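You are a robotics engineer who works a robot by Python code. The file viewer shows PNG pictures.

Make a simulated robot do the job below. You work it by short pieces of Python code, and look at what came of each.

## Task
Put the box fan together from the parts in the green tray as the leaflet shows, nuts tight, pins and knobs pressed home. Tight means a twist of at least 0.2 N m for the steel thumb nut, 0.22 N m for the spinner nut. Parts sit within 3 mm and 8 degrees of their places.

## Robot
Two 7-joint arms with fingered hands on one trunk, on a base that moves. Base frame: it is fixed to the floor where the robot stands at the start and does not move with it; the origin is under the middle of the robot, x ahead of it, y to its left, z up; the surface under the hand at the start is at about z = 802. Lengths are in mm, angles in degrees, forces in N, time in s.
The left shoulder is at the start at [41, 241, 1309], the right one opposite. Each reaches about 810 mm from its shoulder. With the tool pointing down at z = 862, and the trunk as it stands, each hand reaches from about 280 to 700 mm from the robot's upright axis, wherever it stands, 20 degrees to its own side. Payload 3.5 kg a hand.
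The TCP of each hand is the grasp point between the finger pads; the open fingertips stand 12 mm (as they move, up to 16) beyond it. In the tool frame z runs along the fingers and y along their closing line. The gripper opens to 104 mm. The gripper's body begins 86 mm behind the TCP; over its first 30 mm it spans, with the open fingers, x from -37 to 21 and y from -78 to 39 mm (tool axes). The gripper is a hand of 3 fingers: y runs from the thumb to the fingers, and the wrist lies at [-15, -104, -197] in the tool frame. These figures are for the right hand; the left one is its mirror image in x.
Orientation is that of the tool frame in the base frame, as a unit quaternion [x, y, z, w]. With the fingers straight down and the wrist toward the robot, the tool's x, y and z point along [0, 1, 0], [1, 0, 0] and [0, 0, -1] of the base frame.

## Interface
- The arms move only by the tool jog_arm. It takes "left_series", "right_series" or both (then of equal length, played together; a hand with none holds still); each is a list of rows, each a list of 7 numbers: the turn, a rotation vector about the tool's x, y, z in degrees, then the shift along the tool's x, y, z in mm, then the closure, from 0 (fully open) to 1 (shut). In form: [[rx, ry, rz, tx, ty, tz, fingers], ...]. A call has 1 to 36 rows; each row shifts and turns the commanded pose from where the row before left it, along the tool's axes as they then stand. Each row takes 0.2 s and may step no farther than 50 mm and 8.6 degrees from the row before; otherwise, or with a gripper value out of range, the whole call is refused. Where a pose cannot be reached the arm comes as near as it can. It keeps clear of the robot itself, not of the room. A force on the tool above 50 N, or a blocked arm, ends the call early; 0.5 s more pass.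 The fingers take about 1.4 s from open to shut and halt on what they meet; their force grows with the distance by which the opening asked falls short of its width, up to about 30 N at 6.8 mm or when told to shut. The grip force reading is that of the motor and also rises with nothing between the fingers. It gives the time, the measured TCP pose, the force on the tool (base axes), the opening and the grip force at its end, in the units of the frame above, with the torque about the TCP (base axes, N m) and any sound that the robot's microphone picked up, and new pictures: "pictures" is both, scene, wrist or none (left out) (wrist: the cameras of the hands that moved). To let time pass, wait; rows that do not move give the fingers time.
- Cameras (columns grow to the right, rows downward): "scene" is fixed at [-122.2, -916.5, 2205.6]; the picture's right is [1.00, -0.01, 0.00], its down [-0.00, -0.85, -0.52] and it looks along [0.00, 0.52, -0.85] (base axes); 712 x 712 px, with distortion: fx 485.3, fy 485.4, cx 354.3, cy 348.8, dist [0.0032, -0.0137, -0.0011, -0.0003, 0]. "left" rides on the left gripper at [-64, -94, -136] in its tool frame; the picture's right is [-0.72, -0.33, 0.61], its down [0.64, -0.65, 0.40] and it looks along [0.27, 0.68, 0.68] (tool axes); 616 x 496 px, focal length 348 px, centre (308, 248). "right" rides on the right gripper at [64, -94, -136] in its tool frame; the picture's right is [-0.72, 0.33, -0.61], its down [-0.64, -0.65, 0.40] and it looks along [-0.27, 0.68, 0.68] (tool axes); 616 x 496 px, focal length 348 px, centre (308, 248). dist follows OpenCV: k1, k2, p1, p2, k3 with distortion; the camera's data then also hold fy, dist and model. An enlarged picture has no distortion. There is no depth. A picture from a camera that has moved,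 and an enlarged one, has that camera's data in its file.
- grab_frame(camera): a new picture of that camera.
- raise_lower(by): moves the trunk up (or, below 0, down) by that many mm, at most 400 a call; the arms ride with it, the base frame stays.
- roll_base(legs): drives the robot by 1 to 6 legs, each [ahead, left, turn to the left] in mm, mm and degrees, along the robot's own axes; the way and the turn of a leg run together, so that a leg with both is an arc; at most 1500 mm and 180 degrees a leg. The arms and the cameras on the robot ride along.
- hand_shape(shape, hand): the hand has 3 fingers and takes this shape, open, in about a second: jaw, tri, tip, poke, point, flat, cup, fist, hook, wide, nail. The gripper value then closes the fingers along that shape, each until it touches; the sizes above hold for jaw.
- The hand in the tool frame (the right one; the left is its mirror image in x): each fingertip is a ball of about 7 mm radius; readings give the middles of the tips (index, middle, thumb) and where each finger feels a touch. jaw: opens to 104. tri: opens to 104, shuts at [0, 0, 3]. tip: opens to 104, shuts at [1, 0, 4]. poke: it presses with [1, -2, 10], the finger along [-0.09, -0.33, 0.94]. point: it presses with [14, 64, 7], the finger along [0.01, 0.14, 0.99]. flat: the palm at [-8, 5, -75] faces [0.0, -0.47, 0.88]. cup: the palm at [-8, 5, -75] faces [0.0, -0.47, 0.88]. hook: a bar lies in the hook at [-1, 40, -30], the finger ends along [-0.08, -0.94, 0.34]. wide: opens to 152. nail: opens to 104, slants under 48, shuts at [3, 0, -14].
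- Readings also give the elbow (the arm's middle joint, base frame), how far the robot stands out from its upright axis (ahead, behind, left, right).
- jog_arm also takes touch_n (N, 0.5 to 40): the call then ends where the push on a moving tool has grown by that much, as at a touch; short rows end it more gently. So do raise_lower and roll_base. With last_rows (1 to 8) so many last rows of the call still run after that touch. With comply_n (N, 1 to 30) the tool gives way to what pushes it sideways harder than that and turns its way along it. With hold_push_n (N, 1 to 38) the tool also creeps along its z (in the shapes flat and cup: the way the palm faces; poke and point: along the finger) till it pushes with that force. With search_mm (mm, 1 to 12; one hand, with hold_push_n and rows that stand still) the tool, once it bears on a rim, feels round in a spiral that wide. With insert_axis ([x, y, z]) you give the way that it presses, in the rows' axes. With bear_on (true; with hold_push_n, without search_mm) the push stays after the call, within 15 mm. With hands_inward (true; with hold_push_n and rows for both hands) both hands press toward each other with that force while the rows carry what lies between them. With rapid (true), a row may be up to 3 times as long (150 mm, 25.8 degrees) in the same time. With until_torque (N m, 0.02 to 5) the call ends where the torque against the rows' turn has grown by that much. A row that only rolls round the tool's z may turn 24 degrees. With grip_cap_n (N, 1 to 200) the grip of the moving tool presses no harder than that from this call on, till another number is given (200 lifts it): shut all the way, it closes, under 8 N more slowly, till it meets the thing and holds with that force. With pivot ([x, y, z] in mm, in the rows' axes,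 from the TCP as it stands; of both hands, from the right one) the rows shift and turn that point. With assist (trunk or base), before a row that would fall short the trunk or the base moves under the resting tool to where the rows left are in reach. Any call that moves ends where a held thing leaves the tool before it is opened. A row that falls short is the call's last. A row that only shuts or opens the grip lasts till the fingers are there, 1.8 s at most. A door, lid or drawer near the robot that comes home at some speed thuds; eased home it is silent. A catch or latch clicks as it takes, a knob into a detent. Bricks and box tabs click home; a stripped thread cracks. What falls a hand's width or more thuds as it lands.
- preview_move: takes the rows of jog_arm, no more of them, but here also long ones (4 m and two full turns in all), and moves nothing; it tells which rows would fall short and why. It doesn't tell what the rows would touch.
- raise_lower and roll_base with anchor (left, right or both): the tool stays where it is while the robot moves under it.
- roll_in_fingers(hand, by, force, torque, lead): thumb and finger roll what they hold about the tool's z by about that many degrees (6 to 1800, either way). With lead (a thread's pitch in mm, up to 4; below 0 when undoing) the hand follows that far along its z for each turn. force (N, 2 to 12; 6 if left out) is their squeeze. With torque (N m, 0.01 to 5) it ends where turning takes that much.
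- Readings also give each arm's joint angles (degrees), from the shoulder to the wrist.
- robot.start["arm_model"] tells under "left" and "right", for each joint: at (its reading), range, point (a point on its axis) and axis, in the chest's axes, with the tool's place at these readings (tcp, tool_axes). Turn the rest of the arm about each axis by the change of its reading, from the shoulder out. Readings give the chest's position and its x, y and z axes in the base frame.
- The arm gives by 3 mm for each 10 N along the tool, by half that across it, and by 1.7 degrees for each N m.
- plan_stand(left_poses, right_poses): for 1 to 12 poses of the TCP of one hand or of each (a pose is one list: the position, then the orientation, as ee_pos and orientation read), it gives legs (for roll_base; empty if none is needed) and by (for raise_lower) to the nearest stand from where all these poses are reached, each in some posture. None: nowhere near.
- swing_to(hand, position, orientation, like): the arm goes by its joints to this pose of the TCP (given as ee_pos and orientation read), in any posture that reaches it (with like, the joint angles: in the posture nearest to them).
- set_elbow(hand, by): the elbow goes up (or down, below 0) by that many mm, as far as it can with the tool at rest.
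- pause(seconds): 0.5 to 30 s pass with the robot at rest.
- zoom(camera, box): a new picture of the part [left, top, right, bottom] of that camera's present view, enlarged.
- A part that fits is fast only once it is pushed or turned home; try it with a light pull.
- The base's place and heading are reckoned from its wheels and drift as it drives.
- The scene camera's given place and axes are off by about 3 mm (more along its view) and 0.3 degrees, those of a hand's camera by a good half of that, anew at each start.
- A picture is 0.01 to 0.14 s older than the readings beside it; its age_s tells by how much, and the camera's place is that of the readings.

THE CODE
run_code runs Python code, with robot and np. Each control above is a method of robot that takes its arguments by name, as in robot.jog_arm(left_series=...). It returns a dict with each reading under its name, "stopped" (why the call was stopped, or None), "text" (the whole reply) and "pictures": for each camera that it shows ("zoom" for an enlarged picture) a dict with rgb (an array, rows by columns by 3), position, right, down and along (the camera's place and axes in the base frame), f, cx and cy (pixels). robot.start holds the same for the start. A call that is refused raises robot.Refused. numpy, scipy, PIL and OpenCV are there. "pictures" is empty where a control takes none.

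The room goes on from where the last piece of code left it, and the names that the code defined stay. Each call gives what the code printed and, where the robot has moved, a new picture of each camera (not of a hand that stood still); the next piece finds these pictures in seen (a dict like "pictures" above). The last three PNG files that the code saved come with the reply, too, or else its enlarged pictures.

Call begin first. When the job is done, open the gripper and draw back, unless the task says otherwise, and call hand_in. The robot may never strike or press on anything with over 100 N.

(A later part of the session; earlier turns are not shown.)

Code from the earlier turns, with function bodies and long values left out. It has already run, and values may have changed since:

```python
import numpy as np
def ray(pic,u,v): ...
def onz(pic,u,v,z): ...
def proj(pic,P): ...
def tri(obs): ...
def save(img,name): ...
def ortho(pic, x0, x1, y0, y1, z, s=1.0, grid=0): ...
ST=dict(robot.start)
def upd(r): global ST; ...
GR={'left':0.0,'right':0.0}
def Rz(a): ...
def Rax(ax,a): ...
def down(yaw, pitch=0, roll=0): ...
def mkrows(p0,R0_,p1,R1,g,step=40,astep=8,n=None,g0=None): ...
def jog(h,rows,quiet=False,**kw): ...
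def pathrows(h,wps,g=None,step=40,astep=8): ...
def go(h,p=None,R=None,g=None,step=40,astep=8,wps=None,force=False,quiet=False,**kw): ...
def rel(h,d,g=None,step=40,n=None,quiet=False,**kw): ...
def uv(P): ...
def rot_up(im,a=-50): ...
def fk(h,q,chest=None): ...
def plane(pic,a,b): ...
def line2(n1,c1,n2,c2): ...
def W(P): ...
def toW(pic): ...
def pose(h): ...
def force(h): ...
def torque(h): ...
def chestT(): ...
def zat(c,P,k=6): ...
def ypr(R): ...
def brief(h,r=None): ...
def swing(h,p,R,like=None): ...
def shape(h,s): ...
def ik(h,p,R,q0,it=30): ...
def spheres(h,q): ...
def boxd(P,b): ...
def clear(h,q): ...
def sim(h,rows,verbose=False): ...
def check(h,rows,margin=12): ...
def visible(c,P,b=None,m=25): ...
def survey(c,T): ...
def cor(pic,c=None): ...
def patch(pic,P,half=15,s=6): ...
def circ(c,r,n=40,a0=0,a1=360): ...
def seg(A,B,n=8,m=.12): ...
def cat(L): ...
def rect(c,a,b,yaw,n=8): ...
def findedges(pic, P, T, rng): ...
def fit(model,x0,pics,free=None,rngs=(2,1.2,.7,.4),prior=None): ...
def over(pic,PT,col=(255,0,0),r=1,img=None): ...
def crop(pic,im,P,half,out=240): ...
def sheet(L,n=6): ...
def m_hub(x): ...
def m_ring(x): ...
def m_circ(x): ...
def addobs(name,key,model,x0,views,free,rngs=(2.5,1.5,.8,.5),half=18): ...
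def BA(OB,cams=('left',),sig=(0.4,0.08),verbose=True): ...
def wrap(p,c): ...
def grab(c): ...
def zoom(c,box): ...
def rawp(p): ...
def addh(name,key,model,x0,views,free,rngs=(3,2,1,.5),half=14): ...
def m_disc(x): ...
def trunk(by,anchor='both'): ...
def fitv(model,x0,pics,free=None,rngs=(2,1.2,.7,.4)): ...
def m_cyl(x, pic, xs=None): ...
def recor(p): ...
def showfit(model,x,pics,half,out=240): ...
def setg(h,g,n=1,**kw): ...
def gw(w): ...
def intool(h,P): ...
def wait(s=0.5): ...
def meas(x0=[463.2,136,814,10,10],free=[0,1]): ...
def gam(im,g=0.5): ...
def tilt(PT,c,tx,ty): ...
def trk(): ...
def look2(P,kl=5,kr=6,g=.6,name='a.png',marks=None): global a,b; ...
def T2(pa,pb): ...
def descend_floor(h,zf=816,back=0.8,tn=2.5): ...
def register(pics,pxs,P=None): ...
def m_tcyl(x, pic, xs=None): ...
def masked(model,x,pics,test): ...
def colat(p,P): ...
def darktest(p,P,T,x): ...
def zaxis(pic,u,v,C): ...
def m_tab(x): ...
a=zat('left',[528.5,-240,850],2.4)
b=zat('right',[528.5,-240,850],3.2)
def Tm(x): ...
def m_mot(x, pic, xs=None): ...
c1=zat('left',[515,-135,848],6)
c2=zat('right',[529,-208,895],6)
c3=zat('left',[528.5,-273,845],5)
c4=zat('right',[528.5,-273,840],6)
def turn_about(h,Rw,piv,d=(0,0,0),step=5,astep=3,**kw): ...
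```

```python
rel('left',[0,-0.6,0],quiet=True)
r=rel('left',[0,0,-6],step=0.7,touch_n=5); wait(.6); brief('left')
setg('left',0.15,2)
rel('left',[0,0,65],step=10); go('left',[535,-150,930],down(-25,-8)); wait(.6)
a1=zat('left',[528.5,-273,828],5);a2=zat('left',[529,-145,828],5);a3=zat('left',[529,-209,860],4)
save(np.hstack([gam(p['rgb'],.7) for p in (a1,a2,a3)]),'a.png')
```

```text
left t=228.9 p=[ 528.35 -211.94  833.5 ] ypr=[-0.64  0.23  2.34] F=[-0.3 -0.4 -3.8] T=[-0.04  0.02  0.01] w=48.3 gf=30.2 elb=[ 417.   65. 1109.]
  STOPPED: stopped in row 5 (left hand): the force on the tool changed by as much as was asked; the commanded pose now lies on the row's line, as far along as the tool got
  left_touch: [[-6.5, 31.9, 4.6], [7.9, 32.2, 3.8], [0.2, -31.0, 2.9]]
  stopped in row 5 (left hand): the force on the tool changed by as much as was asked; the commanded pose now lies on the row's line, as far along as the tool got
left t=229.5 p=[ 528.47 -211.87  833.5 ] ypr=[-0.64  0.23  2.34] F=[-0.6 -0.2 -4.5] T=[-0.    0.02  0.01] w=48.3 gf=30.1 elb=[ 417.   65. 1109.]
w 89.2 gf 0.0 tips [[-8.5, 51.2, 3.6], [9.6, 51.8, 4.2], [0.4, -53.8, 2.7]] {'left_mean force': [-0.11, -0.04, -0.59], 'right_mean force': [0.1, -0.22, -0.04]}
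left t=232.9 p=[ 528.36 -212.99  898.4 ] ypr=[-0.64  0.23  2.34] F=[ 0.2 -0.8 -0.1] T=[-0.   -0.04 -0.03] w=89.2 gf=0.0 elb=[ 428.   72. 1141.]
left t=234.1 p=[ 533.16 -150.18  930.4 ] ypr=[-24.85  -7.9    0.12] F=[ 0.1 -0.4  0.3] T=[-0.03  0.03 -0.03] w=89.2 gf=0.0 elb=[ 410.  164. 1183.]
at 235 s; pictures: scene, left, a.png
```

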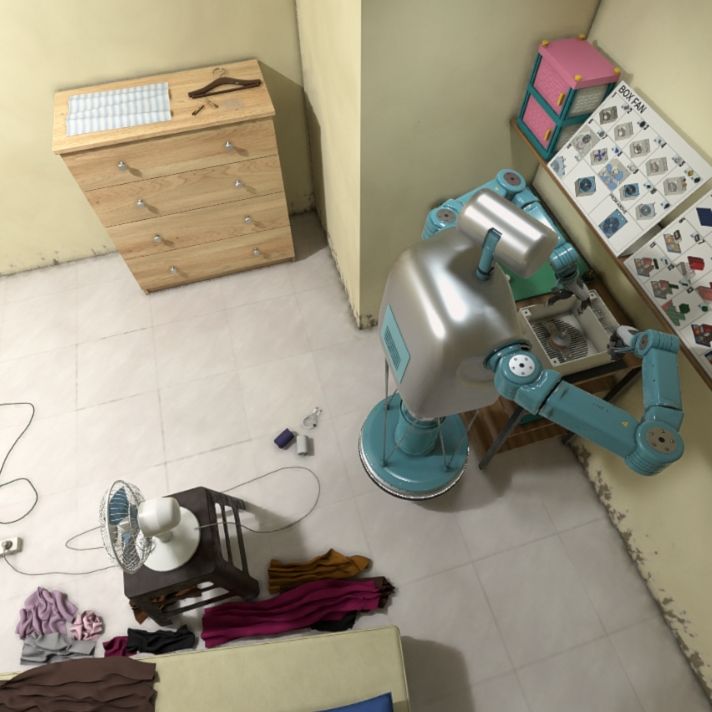

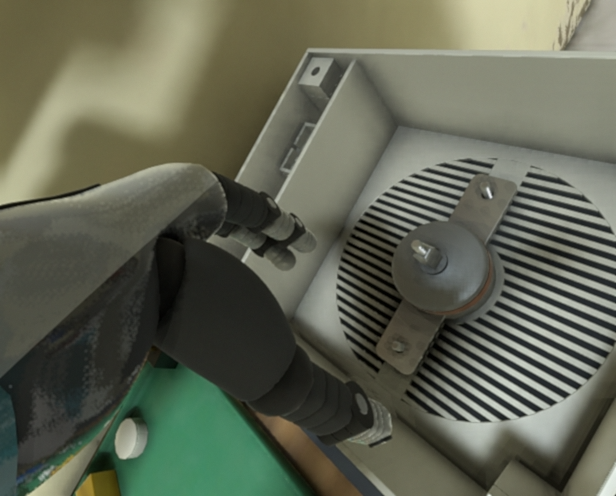

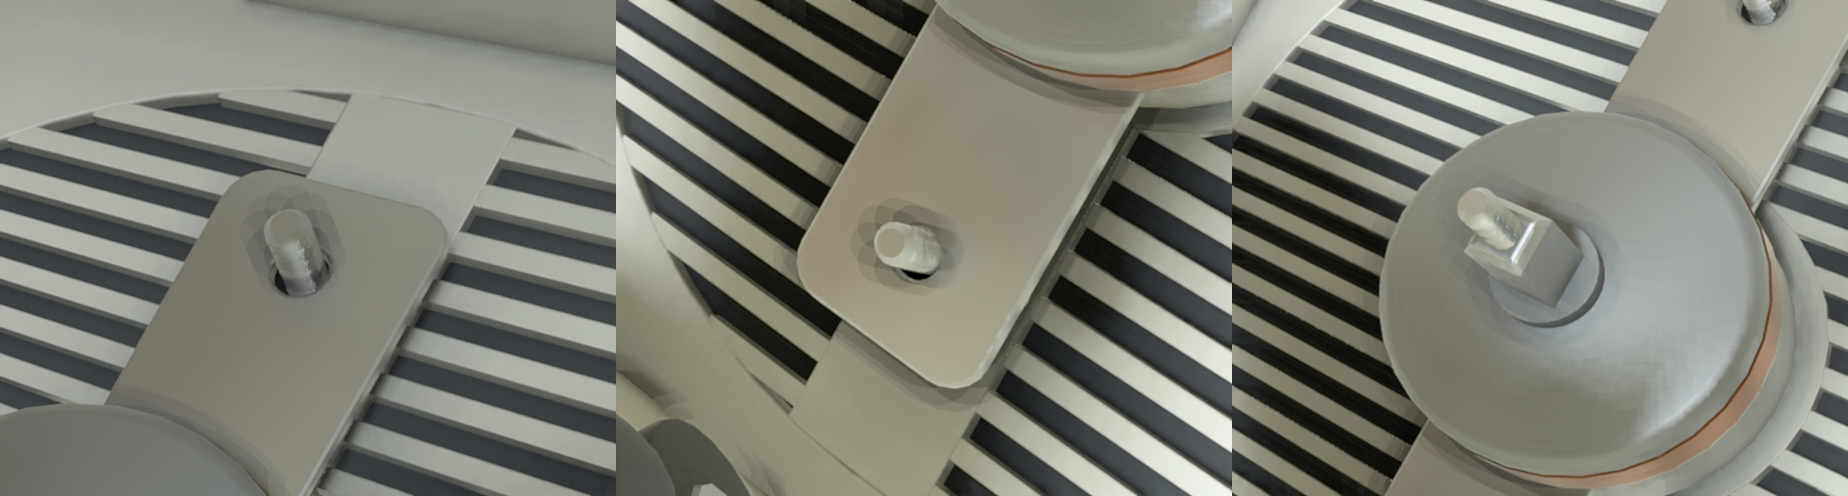

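```python
go('left',wps=[([535,-120,940],down(-15)),([545,50,935],down(0)),([590,240,900],down(10))])
shape('left','tip'); setg('left',0.62,2)
go('left',[620.7,266.3,850],down(0)); wait(.6)
def m_nut(x,pic,xs=None): # c xyz, r, rh, tx, ty
    return tilt(cat([circ(x[:3],x[3],48),circ(x[:3],x[4],20)]),x[:3],x[5],x[6])
pic=zat('left',[620.7,266.3,812],4); x,r=fitv(m_nut,[620.7,266.3,814.2,12.6,3.25,0,0],[pic],[0,1],rngs=(4,3,2,1,.5)); print(x,r,intool('left',x[:3]))
save(over(pic,m_nut(x,pic)),'a.png')
```

```text
left t=237.7 p=[593.63 240.28 899.5 ] ypr=[ 9.83 -0.04 -0.16] F=[0.4 0.5 0.7] T=[-0.01  0.   -0.05] w=89.2 gf=0.0 elb=[ 234.  317. 1196.]
left t=238.6 p=[593.75 240.35 899.5 ] ypr=[ 9.83 -0.    0.  ] F=[-0.2 -0.  -0.6] T=[0.01 0.02 0.  ] w=95.4 gf=0.1 elb=[ 234.  317. 1196.]
[[-1.7, 54.9, 4.0], [9.2, -3.4, -43.4], [0.2, -59.3, 2.5]]
w 34.9 gf 0.1 tips [[0.5, 26.3, 4.8], [9.1, -2.7, -48.3], [-0.2, -26.5, 3.1]] {'left_mean force': [0.1, -0.05, 0.0], 'right_mean force': [-0.13, 0.11, 0.17]}
left t=241.4 p=[620.05 267.14 849.2 ] ypr=[-0.15  0.16 -0.02] F=[ 0.6 -0.1  0.8] T=[-0.04  0.02  0.  ] w=38.9 gf=0.0 elb=[ 266.  303. 1177.]
[620.7  266.   814.2   12.6    3.25   0.     0.  ] 0.06843561935619226 [-1.22  0.68 35.3 ]
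at 242 s; pictures: scene, left, a.png
```

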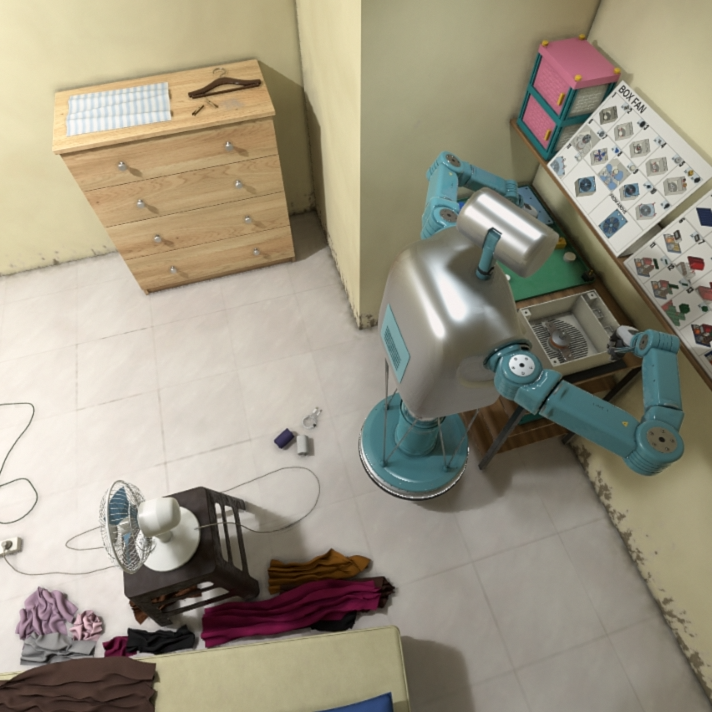

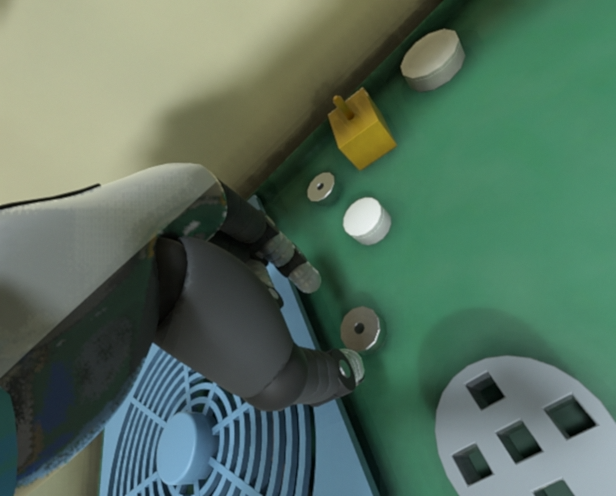

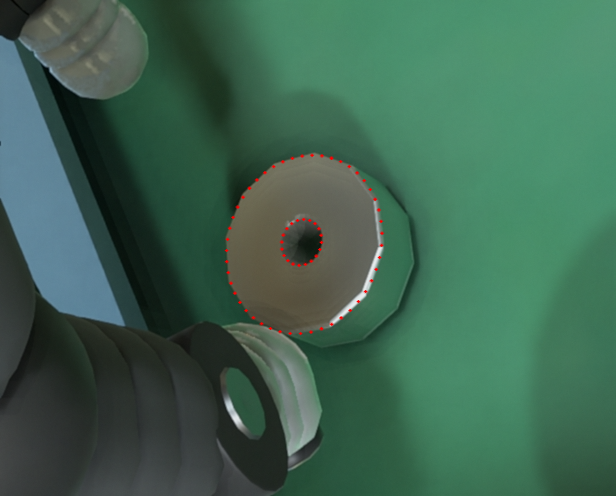

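```python
d=x[:3]-pose('left')[0]; rel('left',[d[0],d[1],0],quiet=True)
descend_floor('left',back=0.5); wait(.5)
p=pose('left')[0]
pic=zat('left',[620.7,266.3,812],4); x,r=fitv(m_nut,[620.7,266.3,p[2]-2.0,12.6,3.25,0,0],[pic],[0,1],rngs=(4,3,2,1,.5)); print(x,r,intool('left',x[:3]),ST['left_fingertips'])
save(over(pic,m_nut(x,pic)),'a.png')
```

```text
left t=246.1 p=[619.87 266.15 816.4 ] ypr=[-0.06  0.25  0.05] F=[-0.7 -1.   0.4] T=[ 0.   -0.02 -0.01] w=39.0 gf=0.0 elb=[ 280.  296. 1166.]
  STOPPED: stopped in row 10 (left hand): the force on the tool changed by as much as was asked; the commanded pose now lies on the row's line, as far along as the tool got
  left_touch: [[-3.2, 29.1, 12.3], None, None]
  stopped in row 10 (left hand): the force on the tool changed by as much as was asked; the commanded pose now lies on the row's line, as far along as the tool got
left t=247.0 p=[618.83 266.87 816.9 ] ypr=[-0.06  0.25  0.05] F=[ 0.   0.  -0.2] T=[-0.03  0.01  0.  ] w=39.4 gf=0.0 elb=[ 279.  300. 1168.]
[619.94 265.25 814.8   12.6    3.25   0.     0.  ] 0.07490005434613528 [-1.55  1.23  2.  ] [[-0.1, 26.6, 3.8], [8.7, -3.0, -46.3], [0.2, -28.1, 3.8]]
at 248 s; pictures: scene, left, a.png
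```

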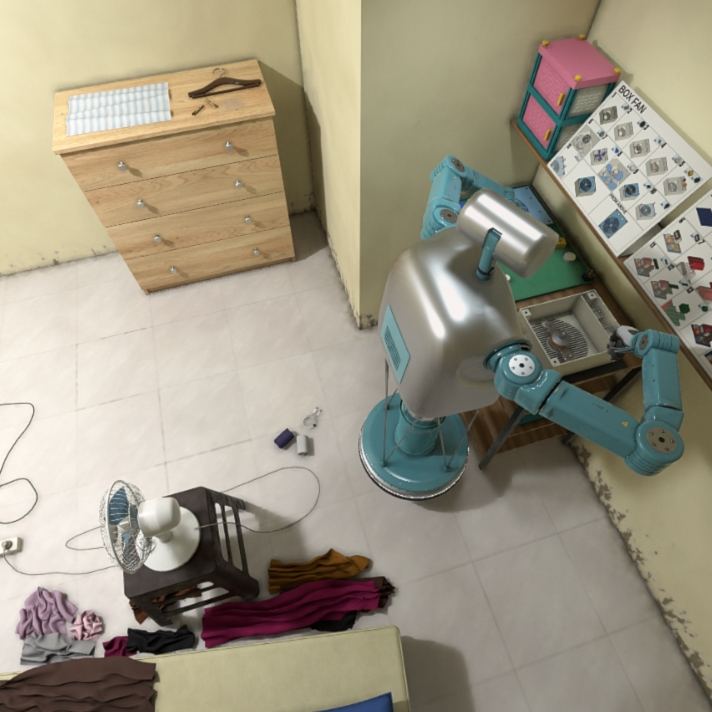

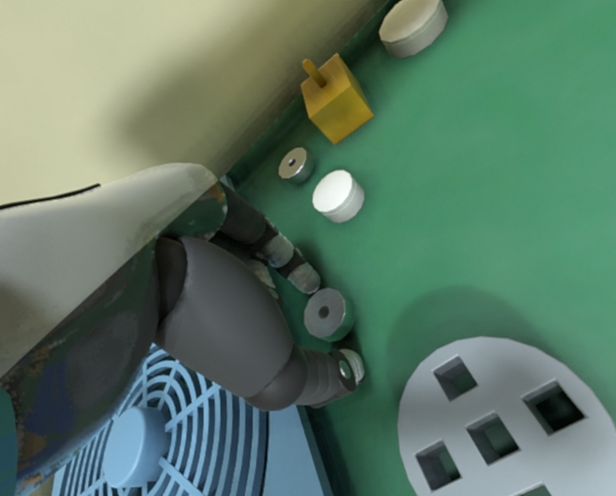

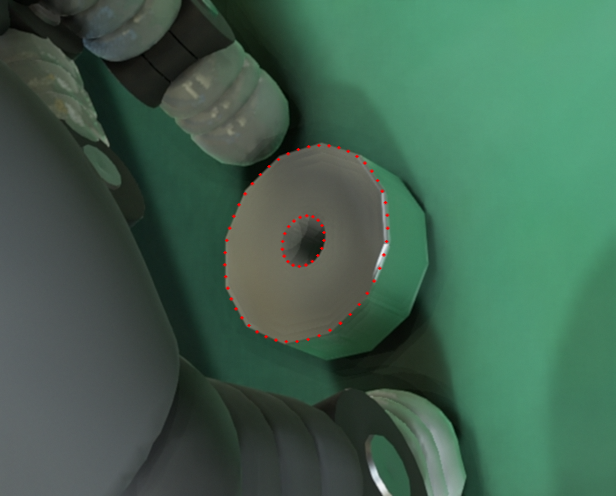

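```python
def relt(h,d,**kw):
    return rel(h,pose(h)[1].apply(d),**kw)
relt('left',[-1.0,1.6,0],quiet=True)
setg('left',1.0,1,grip_cap_n=8); wait(.5); brief('left')
rel('left',[0,0,30],step=8); wait(.5); print(ST['left_fingertips'])
p=pose('left')[0]
pic=zat('left',p,4); x,r=fitv(m_nut,[p[0],p[1],p[2]-2.5,12.6,3.25,0,0],[pic],[0,1],rngs=(3,2,1,.5)); print(x,r,intool('left',x[:3]))
x,r=fitv(m_nut,x,[pic],[0,1,5,6],rngs=(1,.5)); print(x,r,intool('left',x[:3]))
save(over(pic,m_nut(x,pic)),'a.png')
```

```text
w 20.0 gf 8.1 tips [[-0.6, 14.8, 4.0], [8.9, -2.5, -50.8], [-0.5, -20.0, 2.8]] {'left_mean force': [0.28, 0.17, 0.24], 'left_touch': [[-2.0, 8.7, 3.3], None, [0.2, -15.0, 3.0]], 'right_mean force': [0.09, 0.1, -0.21]}
left t=250.2 p=[620.9  265.02 815.3 ] ypr=[-0.06  0.25  0.05] F=[-1.1 -0.1  0.2] T=[-0.01 -0.01 -0.04] w=20.0 gf=8.1 elb=[ 281.  296. 1166.]
left t=251.4 p=[621.34 265.1  846.1 ] ypr=[-0.06  0.25  0.05] F=[-0.2  0.2 -1. ] T=[-0.02 -0.04  0.03] w=20.4 gf=7.9 elb=[ 269.  304. 1173.]
  left_touch: [[-0.9, 9.7, 4.1], None, [1.0, -14.9, 2.2]]
[[-0.6, 14.8, 4.0], [9.4, -3.1, -57.9], [-0.5, -20.0, 2.8]]
[621.05 265.01 843.6   12.6    3.25   0.     0.  ] 0.11058712810022622 [-0.13 -0.21  2.5 ]
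[621.05 264.92 843.6   12.6    3.25   1.69   0.66] 0.07056608088223511 [-0.22 -0.21  2.5 ]
at 252 s; pictures: scene, left, a.png
```

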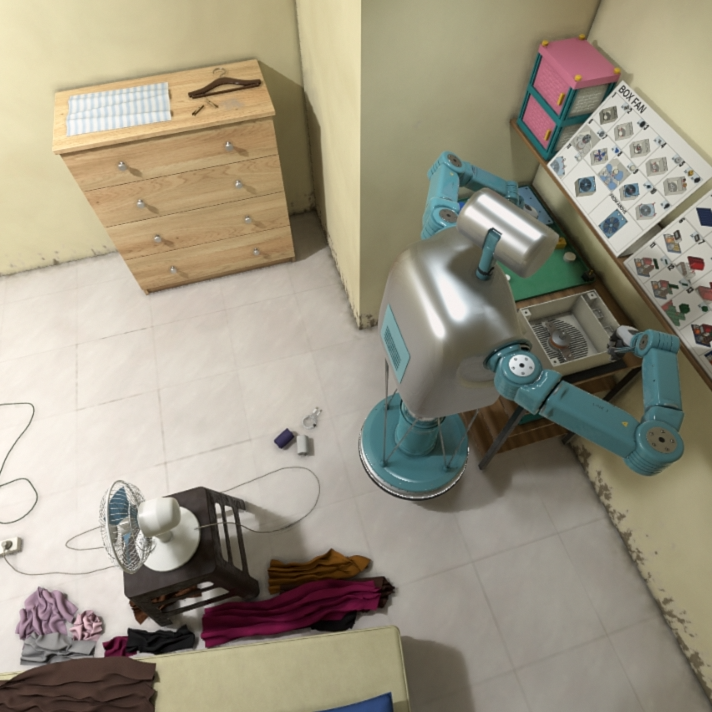

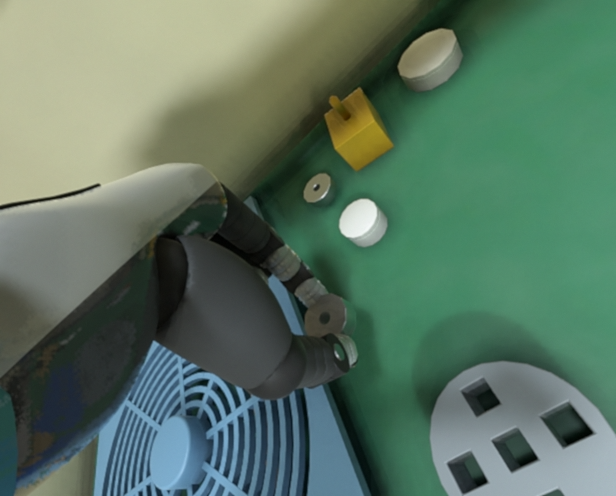

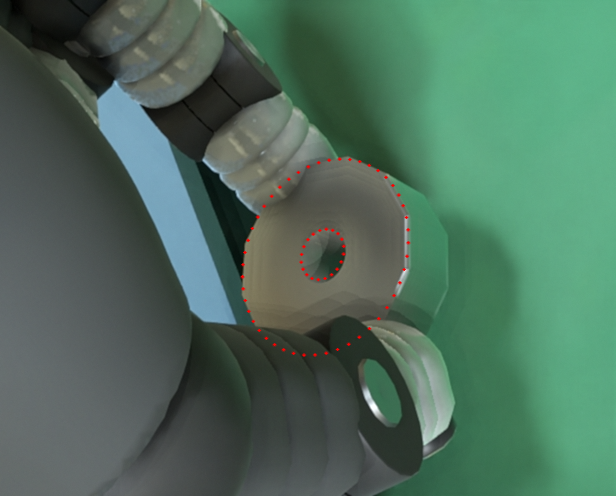

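```python
go('left',wps=[([590,240,890],down(0)),([550,150,935],down(0)),([529,-145,935],down(-5))],step=30)
go('left',[529,-145,866],down(-5),step=15); wait(.6); brief('left')
look2([529,-145,845],4,6,.7)
```

```text
left t=255.5 p=[ 529.5  -143.72  936.4 ] ypr=[-4.55 -0.15  0.18] F=[ 0.6  1.  -0.4] T=[-0.   -0.01 -0.01] w=20.4 gf=7.9 elb=[ 412.  156. 1167.]
  left_touch: [[-0.9, 10.9, 4.2], None, [-0.2, -15.3, 2.9]]
left t=256.8 p=[ 529.58 -147.8   865.2 ] ypr=[-5.13  0.12 -0.5 ] F=[-0.6  0.1 -0.4] T=[-0.01  0.01 -0.02] w=17.5 gf=7.3 elb=[ 404.  150. 1130.]
  left_touch: [[-1.7, 10.1, 4.1], None, [0.0, -14.0, 2.8]]
left t=257.4 p=[ 529.51 -147.67  865.3 ] ypr=[-5.13  0.12 -0.5 ] F=[ 0.3 -0.5 -0.2] T=[-0.   -0.01 -0.01] w=17.1 gf=7.5 elb=[ 405.  152. 1132.]
at 257 s; pictures: scene, left, a.png
```

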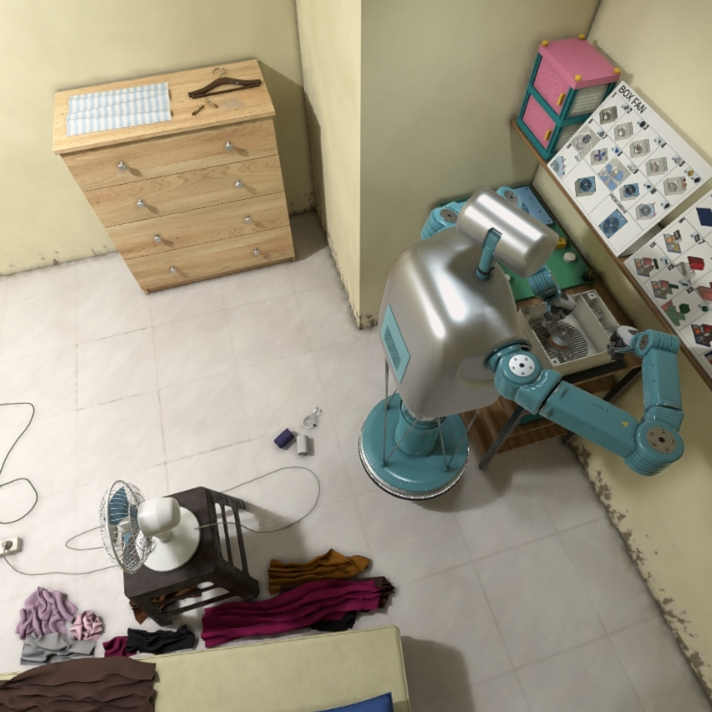

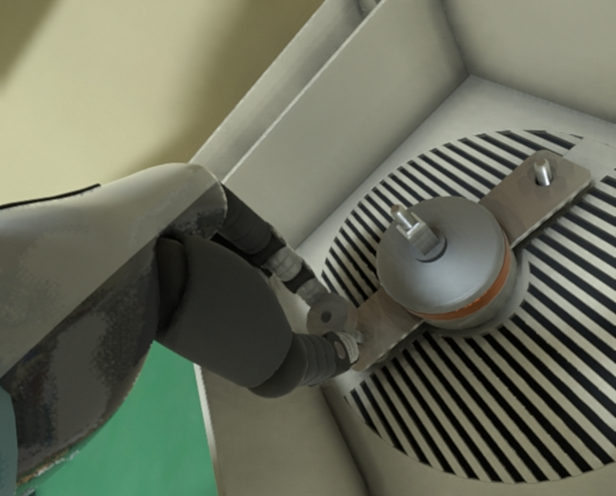

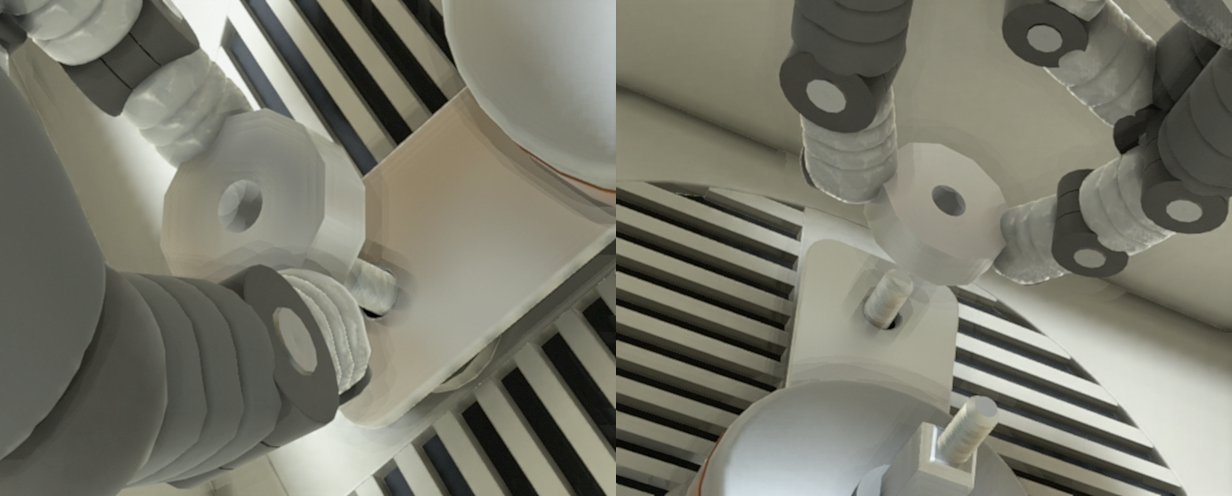

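```python
def vx(pa,pb,A=None,B=None,off=616):
    A=A or a; B=B or b
    o1,d1=ray(A,*pa); o2,d2=ray(B,pb[0]-off,pb[1]); t=np.linalg.solve(np.array([d1[:2],-d2[:2]]).T,o2[:2]-o1[:2])
    P1=o1+t[0]*d1;P2=o2+t[1]*d2; return np.r_[P1[:2],P1[2],P2[2]]
Ph=vx((241,206),(949,200)); Ps=vx((372,288),(901,279)); Ps2=vx((385,296),(881,317)); print(Ph,Ps,Ps2)
(A,B),P=register([a,b],[(241,206),(949-616,200)])
x,r=fitv(m_nut,[*P,12.5,3.25,0,0],[A,B],[0,1,2,5,6],rngs=(1.5,1,.5)); print(x,r,intool('left',x[:3]))
save(np.hstack([crop(p,over(p,cat([m_nut(x,p),seg([*Ps[:2],820],[*Ps[:2],865],30,0)]),img=gam(p['rgb'],1),r=.6),[529,-146,848],25,600) for p in (A,B)]),'a.png')
```

```text
[ 526.91 -147.27  865.55  862.71] [ 529.27 -143.28  825.79  832.52] [ 530.65 -142.22  819.14  818.17]
[ 527.51 -147.13  863.37   12.5     3.25    0.42    1.31] 0.07982873996029287 [ 0.38 -2.04  1.92]
at 257 s; pictures: a.png
```

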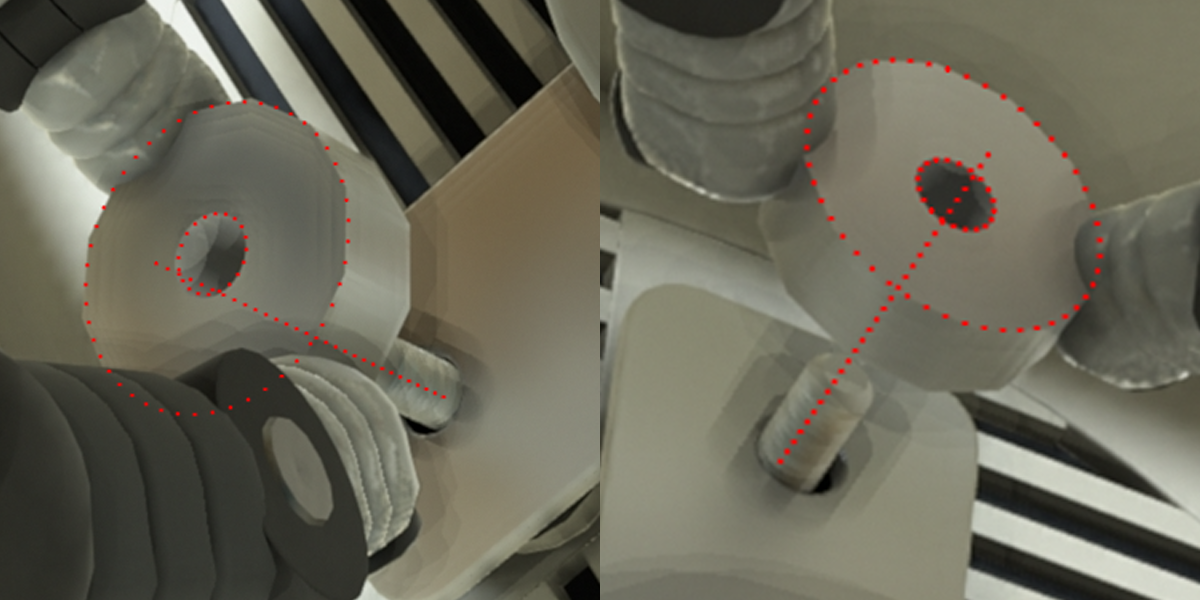

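```python
print(onz(B,901-616,279,x[2]-27)-x[:3])
rel('left',[2.3,3.3,0],quiet=True); wait(.6); brief('left')
look2([529,-145,845],6,6,1.0)
```

```text
[  1.27   1.34 -27.  ]
left t=258.5 p=[ 531.08 -143.65  865.9 ] ypr=[-5.13  0.12 -0.5 ] F=[-0.1 -0.1 -0.9] T=[-0.    0.02  0.  ] w=17.1 gf=7.8 elb=[ 401.  152. 1129.]
at 259 s; pictures: scene, left, a.png
```

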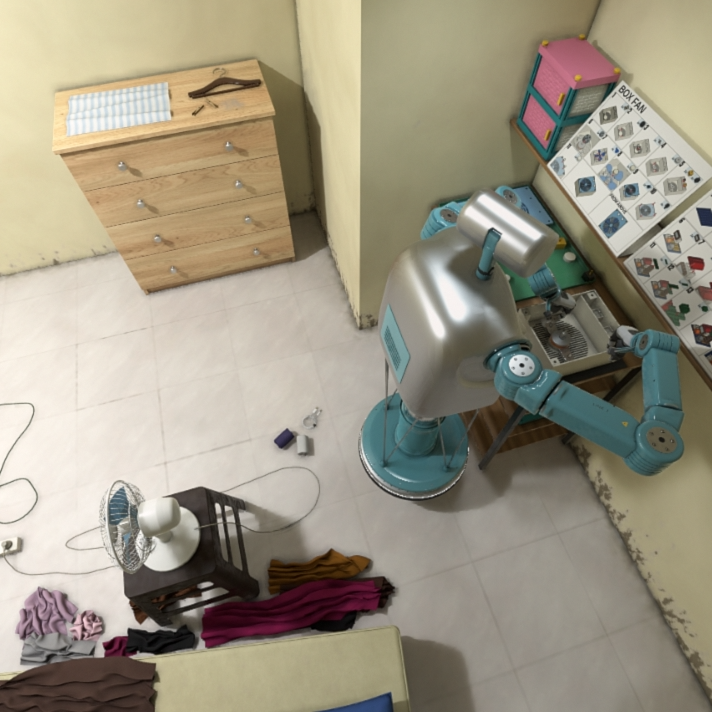

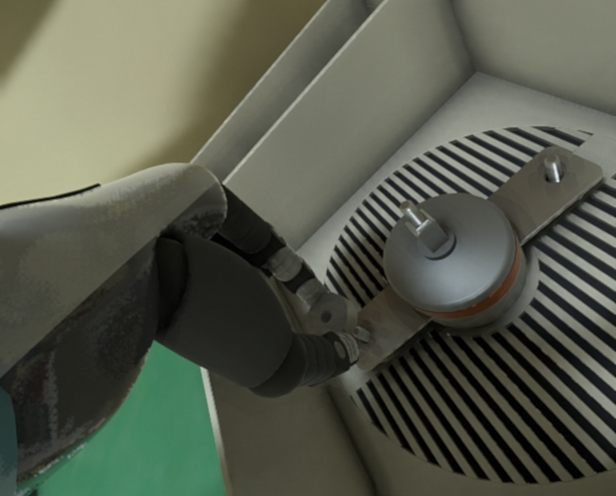

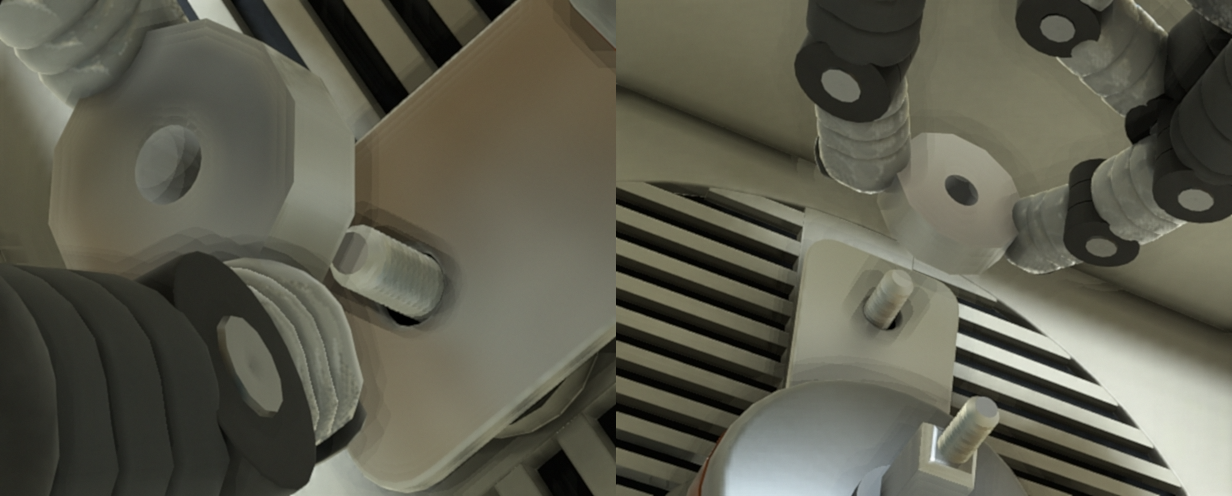

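```python
Ph=T2((168,165),(961,190)); Ps=T2((348,252),(899,279)); d=Ps-Ph; print(d)
sp_right=(ray(b,899-616,279),rawp(b))
```

```text
[ 528.56 -146.52  866.76] [1.12, 1.12]
[ 528.74 -146.34  837.26] [1.52, 1.52]
[  0.18   0.18 -29.51]
at 259 s; pictures: none, as the robot has not moved
```

```python
rel('left',[0.2,0.2,-15],step=3,quiet=True); wait(.5)
r=rel('left',[0,0,-10],step=0.8,touch_n=2.5); wait(.6); brief('left')
look2([529,-145,845],6,6,1.0)
```

```text
left t=263.4 p=[ 531.35 -142.69  839.6 ] ypr=[-5.29  0.12 -0.5 ] F=[-1.4 -0.9 -1.1] T=[ 0.01 -0.05 -0.03] w=17.0 gf=8.5 elb=[ 401.  150. 1115.]
  left_touch: [[-0.6, 8.9, 3.7], None, [-1.4, -14.3, 2.8]]
left t=264.0 p=[ 531.48 -142.62  839.6 ] ypr=[-5.13  0.2  -0.43] F=[-0.5 -0.4 -1.6] T=[-0.05 -0.02 -0.01] w=16.9 gf=8.2 elb=[ 401.  150. 1115.]
at 264 s; pictures: scene, left, a.png
```

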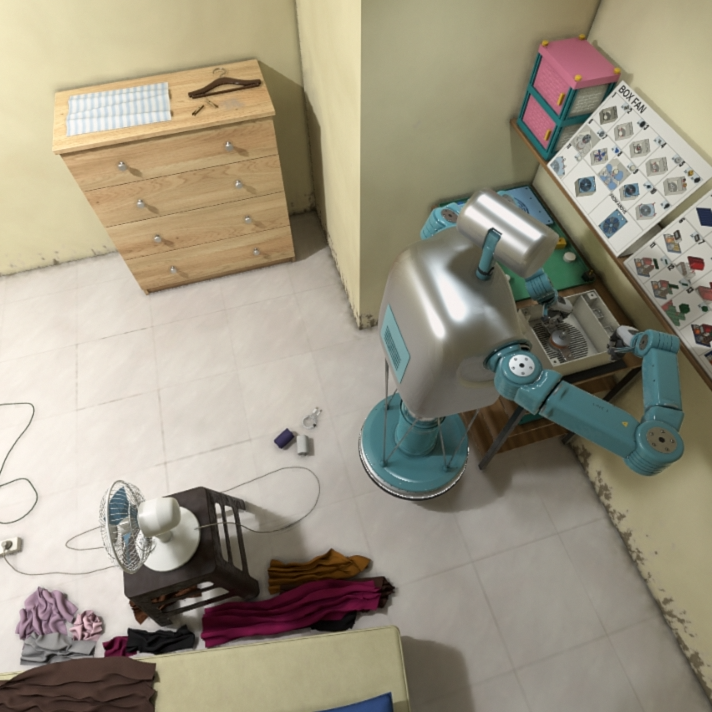

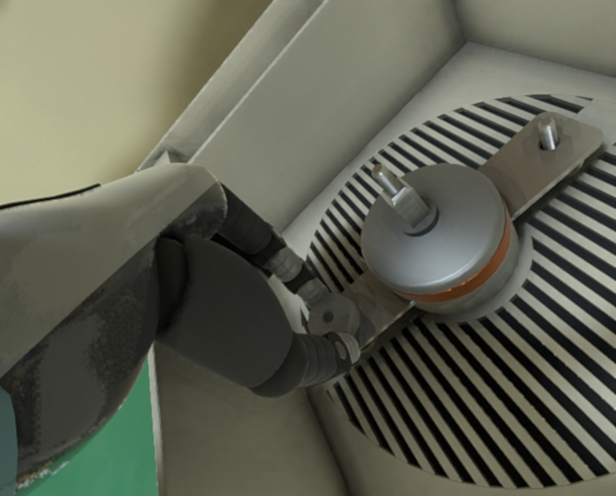

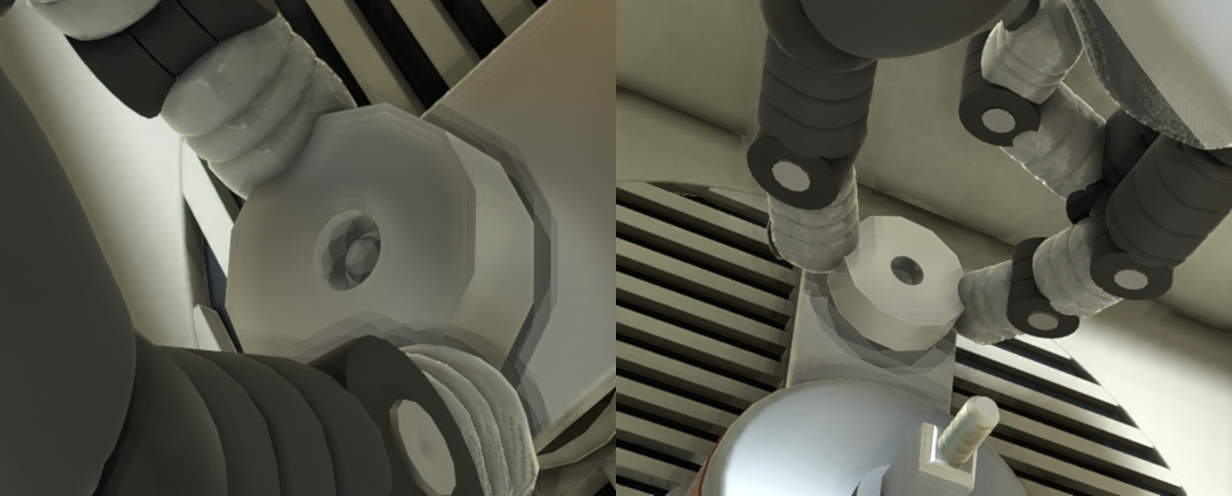

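```python
r=rel('left',[0,0,-8],step=0.6,touch_n=2.5); wait(.6); brief('left')
look2([529,-145,838],6,6,1.0)
```

```text
left t=265.9 p=[ 531.94 -142.44  838.  ] ypr=[-5.13  0.2  -0.43] F=[-0.1  0.2  1.4] T=[-0.   -0.04  0.06] w=17.8 gf=7.8 elb=[ 400.  150. 1117.]
  STOPPED: stopped in row 7 (left hand): the force on the tool changed by as much as was asked; the commanded pose now lies on the row's line, as far along as the tool got
  left_touch: [[-1.9, 8.9, 3.7], None, [-0.4, -14.0, 2.8]]
  stopped in row 7 (left hand): the force on the tool changed by as much as was asked; the commanded pose now lies on the row's line, as far along as the tool got
left t=266.4 p=[ 531.94 -142.44  838.  ] ypr=[-5.13  0.2  -0.43] F=[-0.6 -0.   0.7] T=[ 0.   -0.02  0.02] w=17.8 gf=7.5 elb=[ 400.  150. 1117.]
at 266 s; pictures: scene, a.png
```

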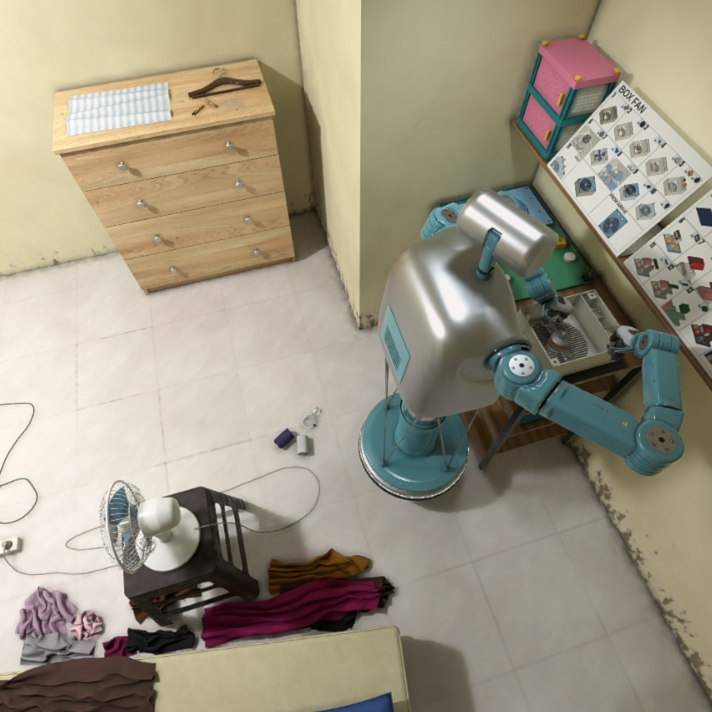

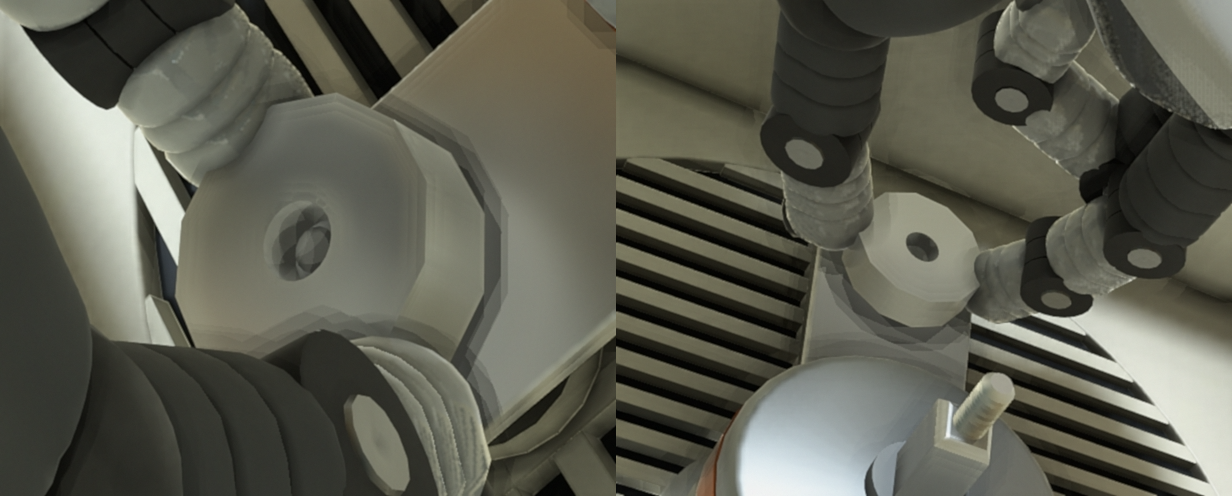

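```python
def roll(h,by,**kw):
    r=upd(robot.roll_in_fingers(hand=h,by=by,**kw)); brief(h,r); print(ST[h+'_fingertips']); GR[h]=gw(ST[h+'_grip_width']); return r
b_before=b
r=roll('left',360,force=6,torque=0.12,lead=1.0); wait(.6)
look2([529,-145,838],6,6,1.0)
```

```text
left t=290.8 p=[ 532.15 -143.54  837.1 ] ypr=[-5.13  0.12 -0.5 ] F=[ 0.1 -0.3  0. ] T=[-0.01 -0.02  0.03] w=26.5 gf=0.0 elb=[ 400.  150. 1117.]
  fingers rolled: 360.0
  strokes: 12
[[-1.8, 18.3, 3.9], [8.1, -2.0, -50.7], [-0.7, -23.1, 2.9]]
at 291 s; pictures: scene, left, a.png
```

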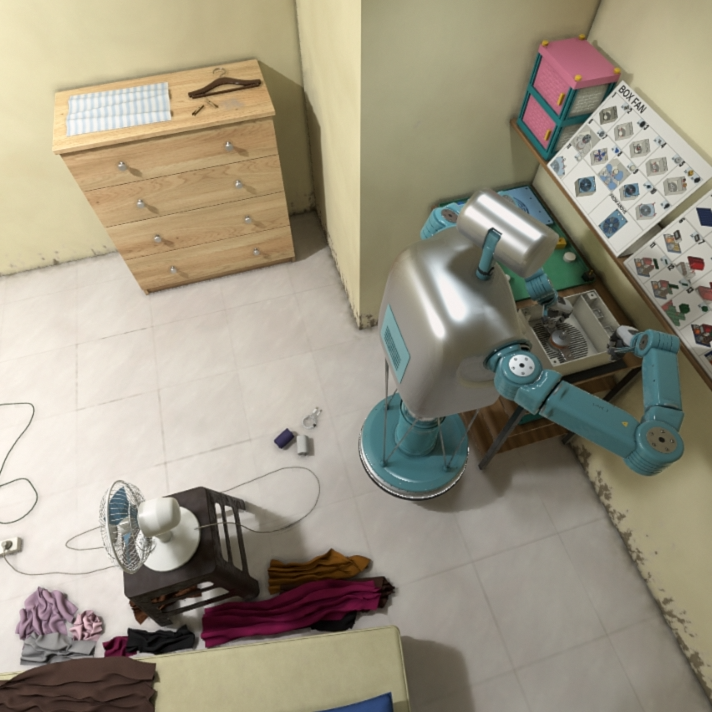

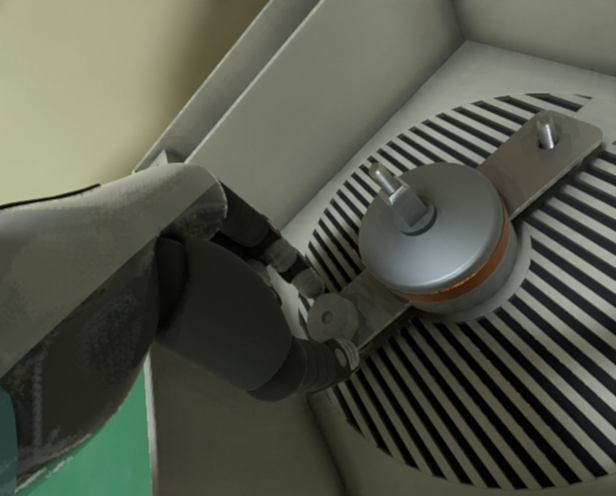

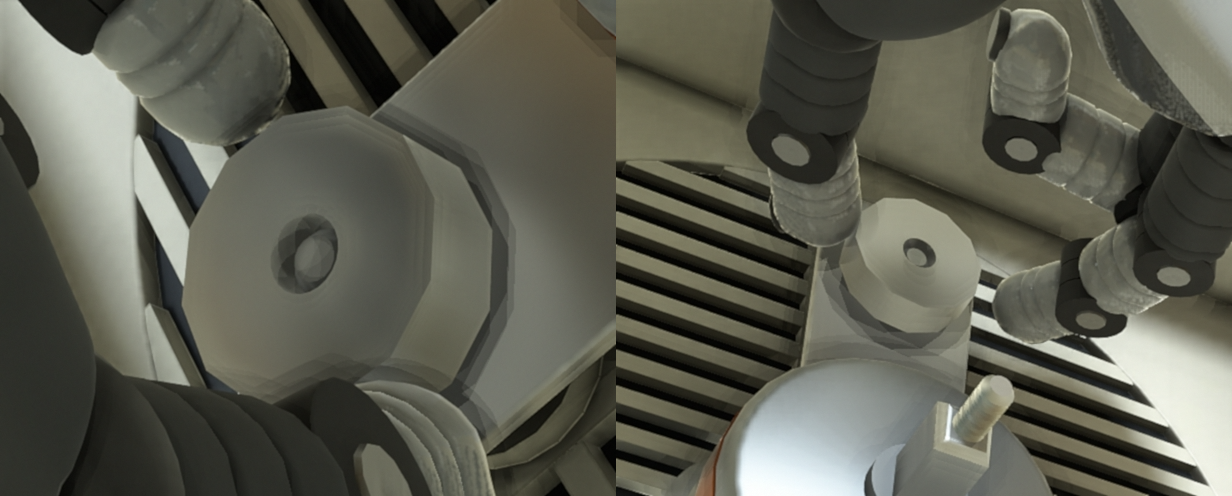

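```python
r=roll('left',900,force=7,torque=0.12,lead=1.0); wait(.6)
look2([529,-145,835],6,6,1.0)
```

```text
left t=351.6 p=[ 530.98 -144.35  834.8 ] ypr=[-5.7  -0.03 -0.32] F=[-0.2 -0.  -0.6] T=[-0.01  0.   -0.03] w=38.6 gf=0.1 elb=[ 396.  148. 1107.]
  STOPPED: the twist at the wrist rose to the torque asked for
  fingers rolled: 890.0
  strokes: 24
[[-0.2, 28.1, 4.1], [7.4, -4.6, -47.0], [0.0, -29.6, 3.2]]
at 352 s; pictures: scene, left, a.png
```

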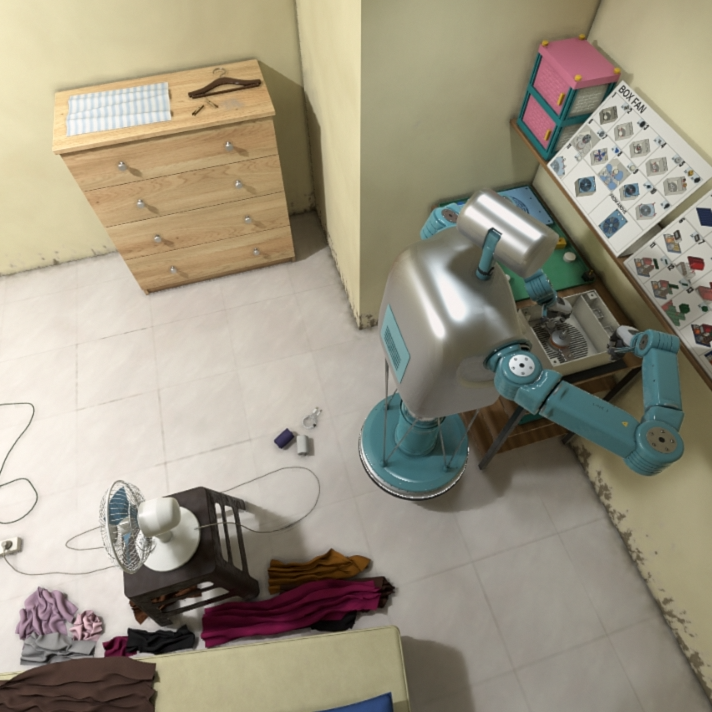

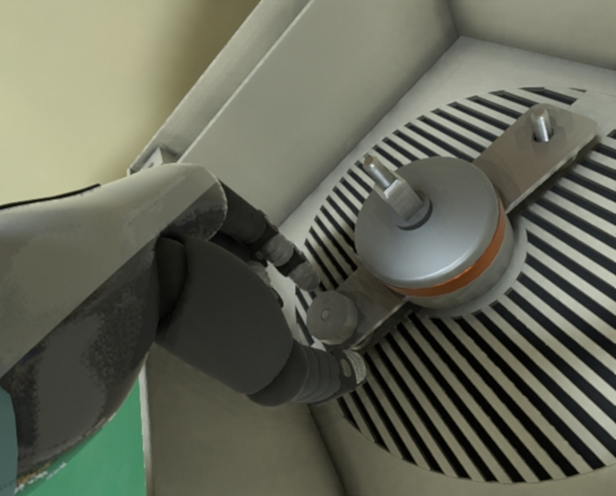

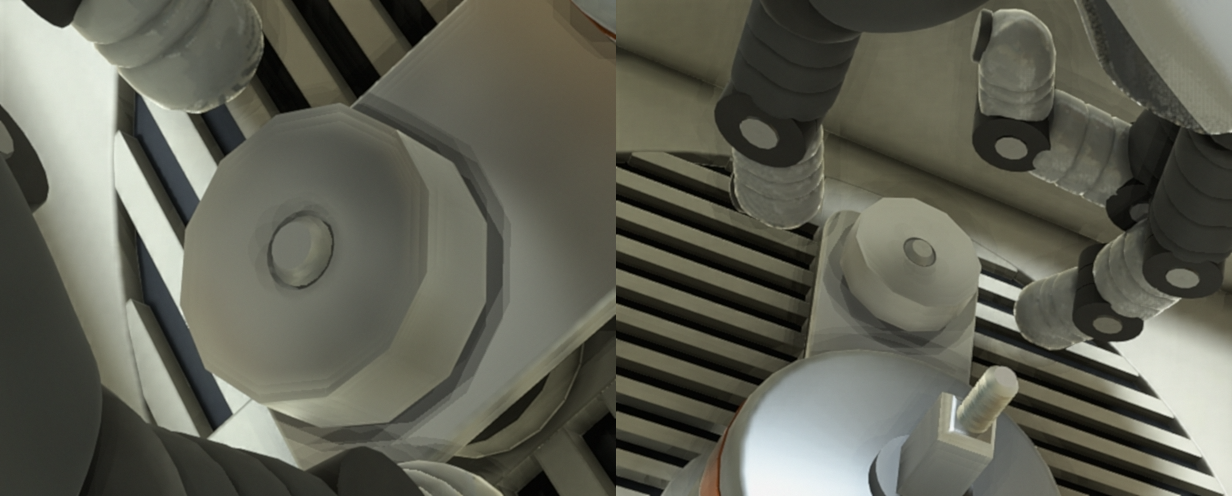

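```python
def m_gon(x,pic,xs=None,n=12): # c xyz, R(corner), phase
    V=[x[:3]+np.array([x[3]*np.cos(np.radians(x[4]+360/n*i)),x[3]*np.sin(np.radians(x[4]+360/n*i)),0]) for i in range(n+1)]
    return cat([seg(V[i],V[i+1],6,.12) for i in range(n)])
def fitgon(pic,P,R=12.9,n=12,ph=None):
    m=lambda x,p,xs=None:m_gon(x,p,xs,n)
    x,_=fitv(m_nut,[*P,R-.3,3.25,0,0],[pic],[0,1],rngs=(3,2,1,.6))
    best=None
    for p0 in ([ph] if ph is not None else np.arange(0,360/n,360/n/4)):
        y,r=fitv(m,[*x[:3],R,p0],[pic],[0,1,3,4],rngs=(.6,.4,.3))
        if best is None or r<best[1]: best=(y,r)
    return best
x,r=fitgon(a,[529,-145,836.3]); print(x,r,intool('left',x[:3]))
xr,r=fitgon(b,[529,-145,836.3]); print(xr,r)
save(np.hstack([over(a,m_gon(x,a)),over(b,m_gon(xr,b))]),'a.png')
def tq(h,n=3):
    T=[];F=[]
    for i in range(n): wait(.5); T.append(torque(h)); F.append(force(h))
    return np.mean(T,0),np.mean(F,0)
print(tq('left',6))
```

```text
[ 528.25 -144.84  836.3    12.61    9.53] 0.01152246385450942 [-0.84 -2.79 -1.49]
[ 527.64 -147.4   836.3    12.75    9.8 ] 0.021104469964427643
(array([0.  , 0.  , 0.01]), array([-0.16,  0.41,  0.08]))
at 355 s; pictures: scene, a.png
```

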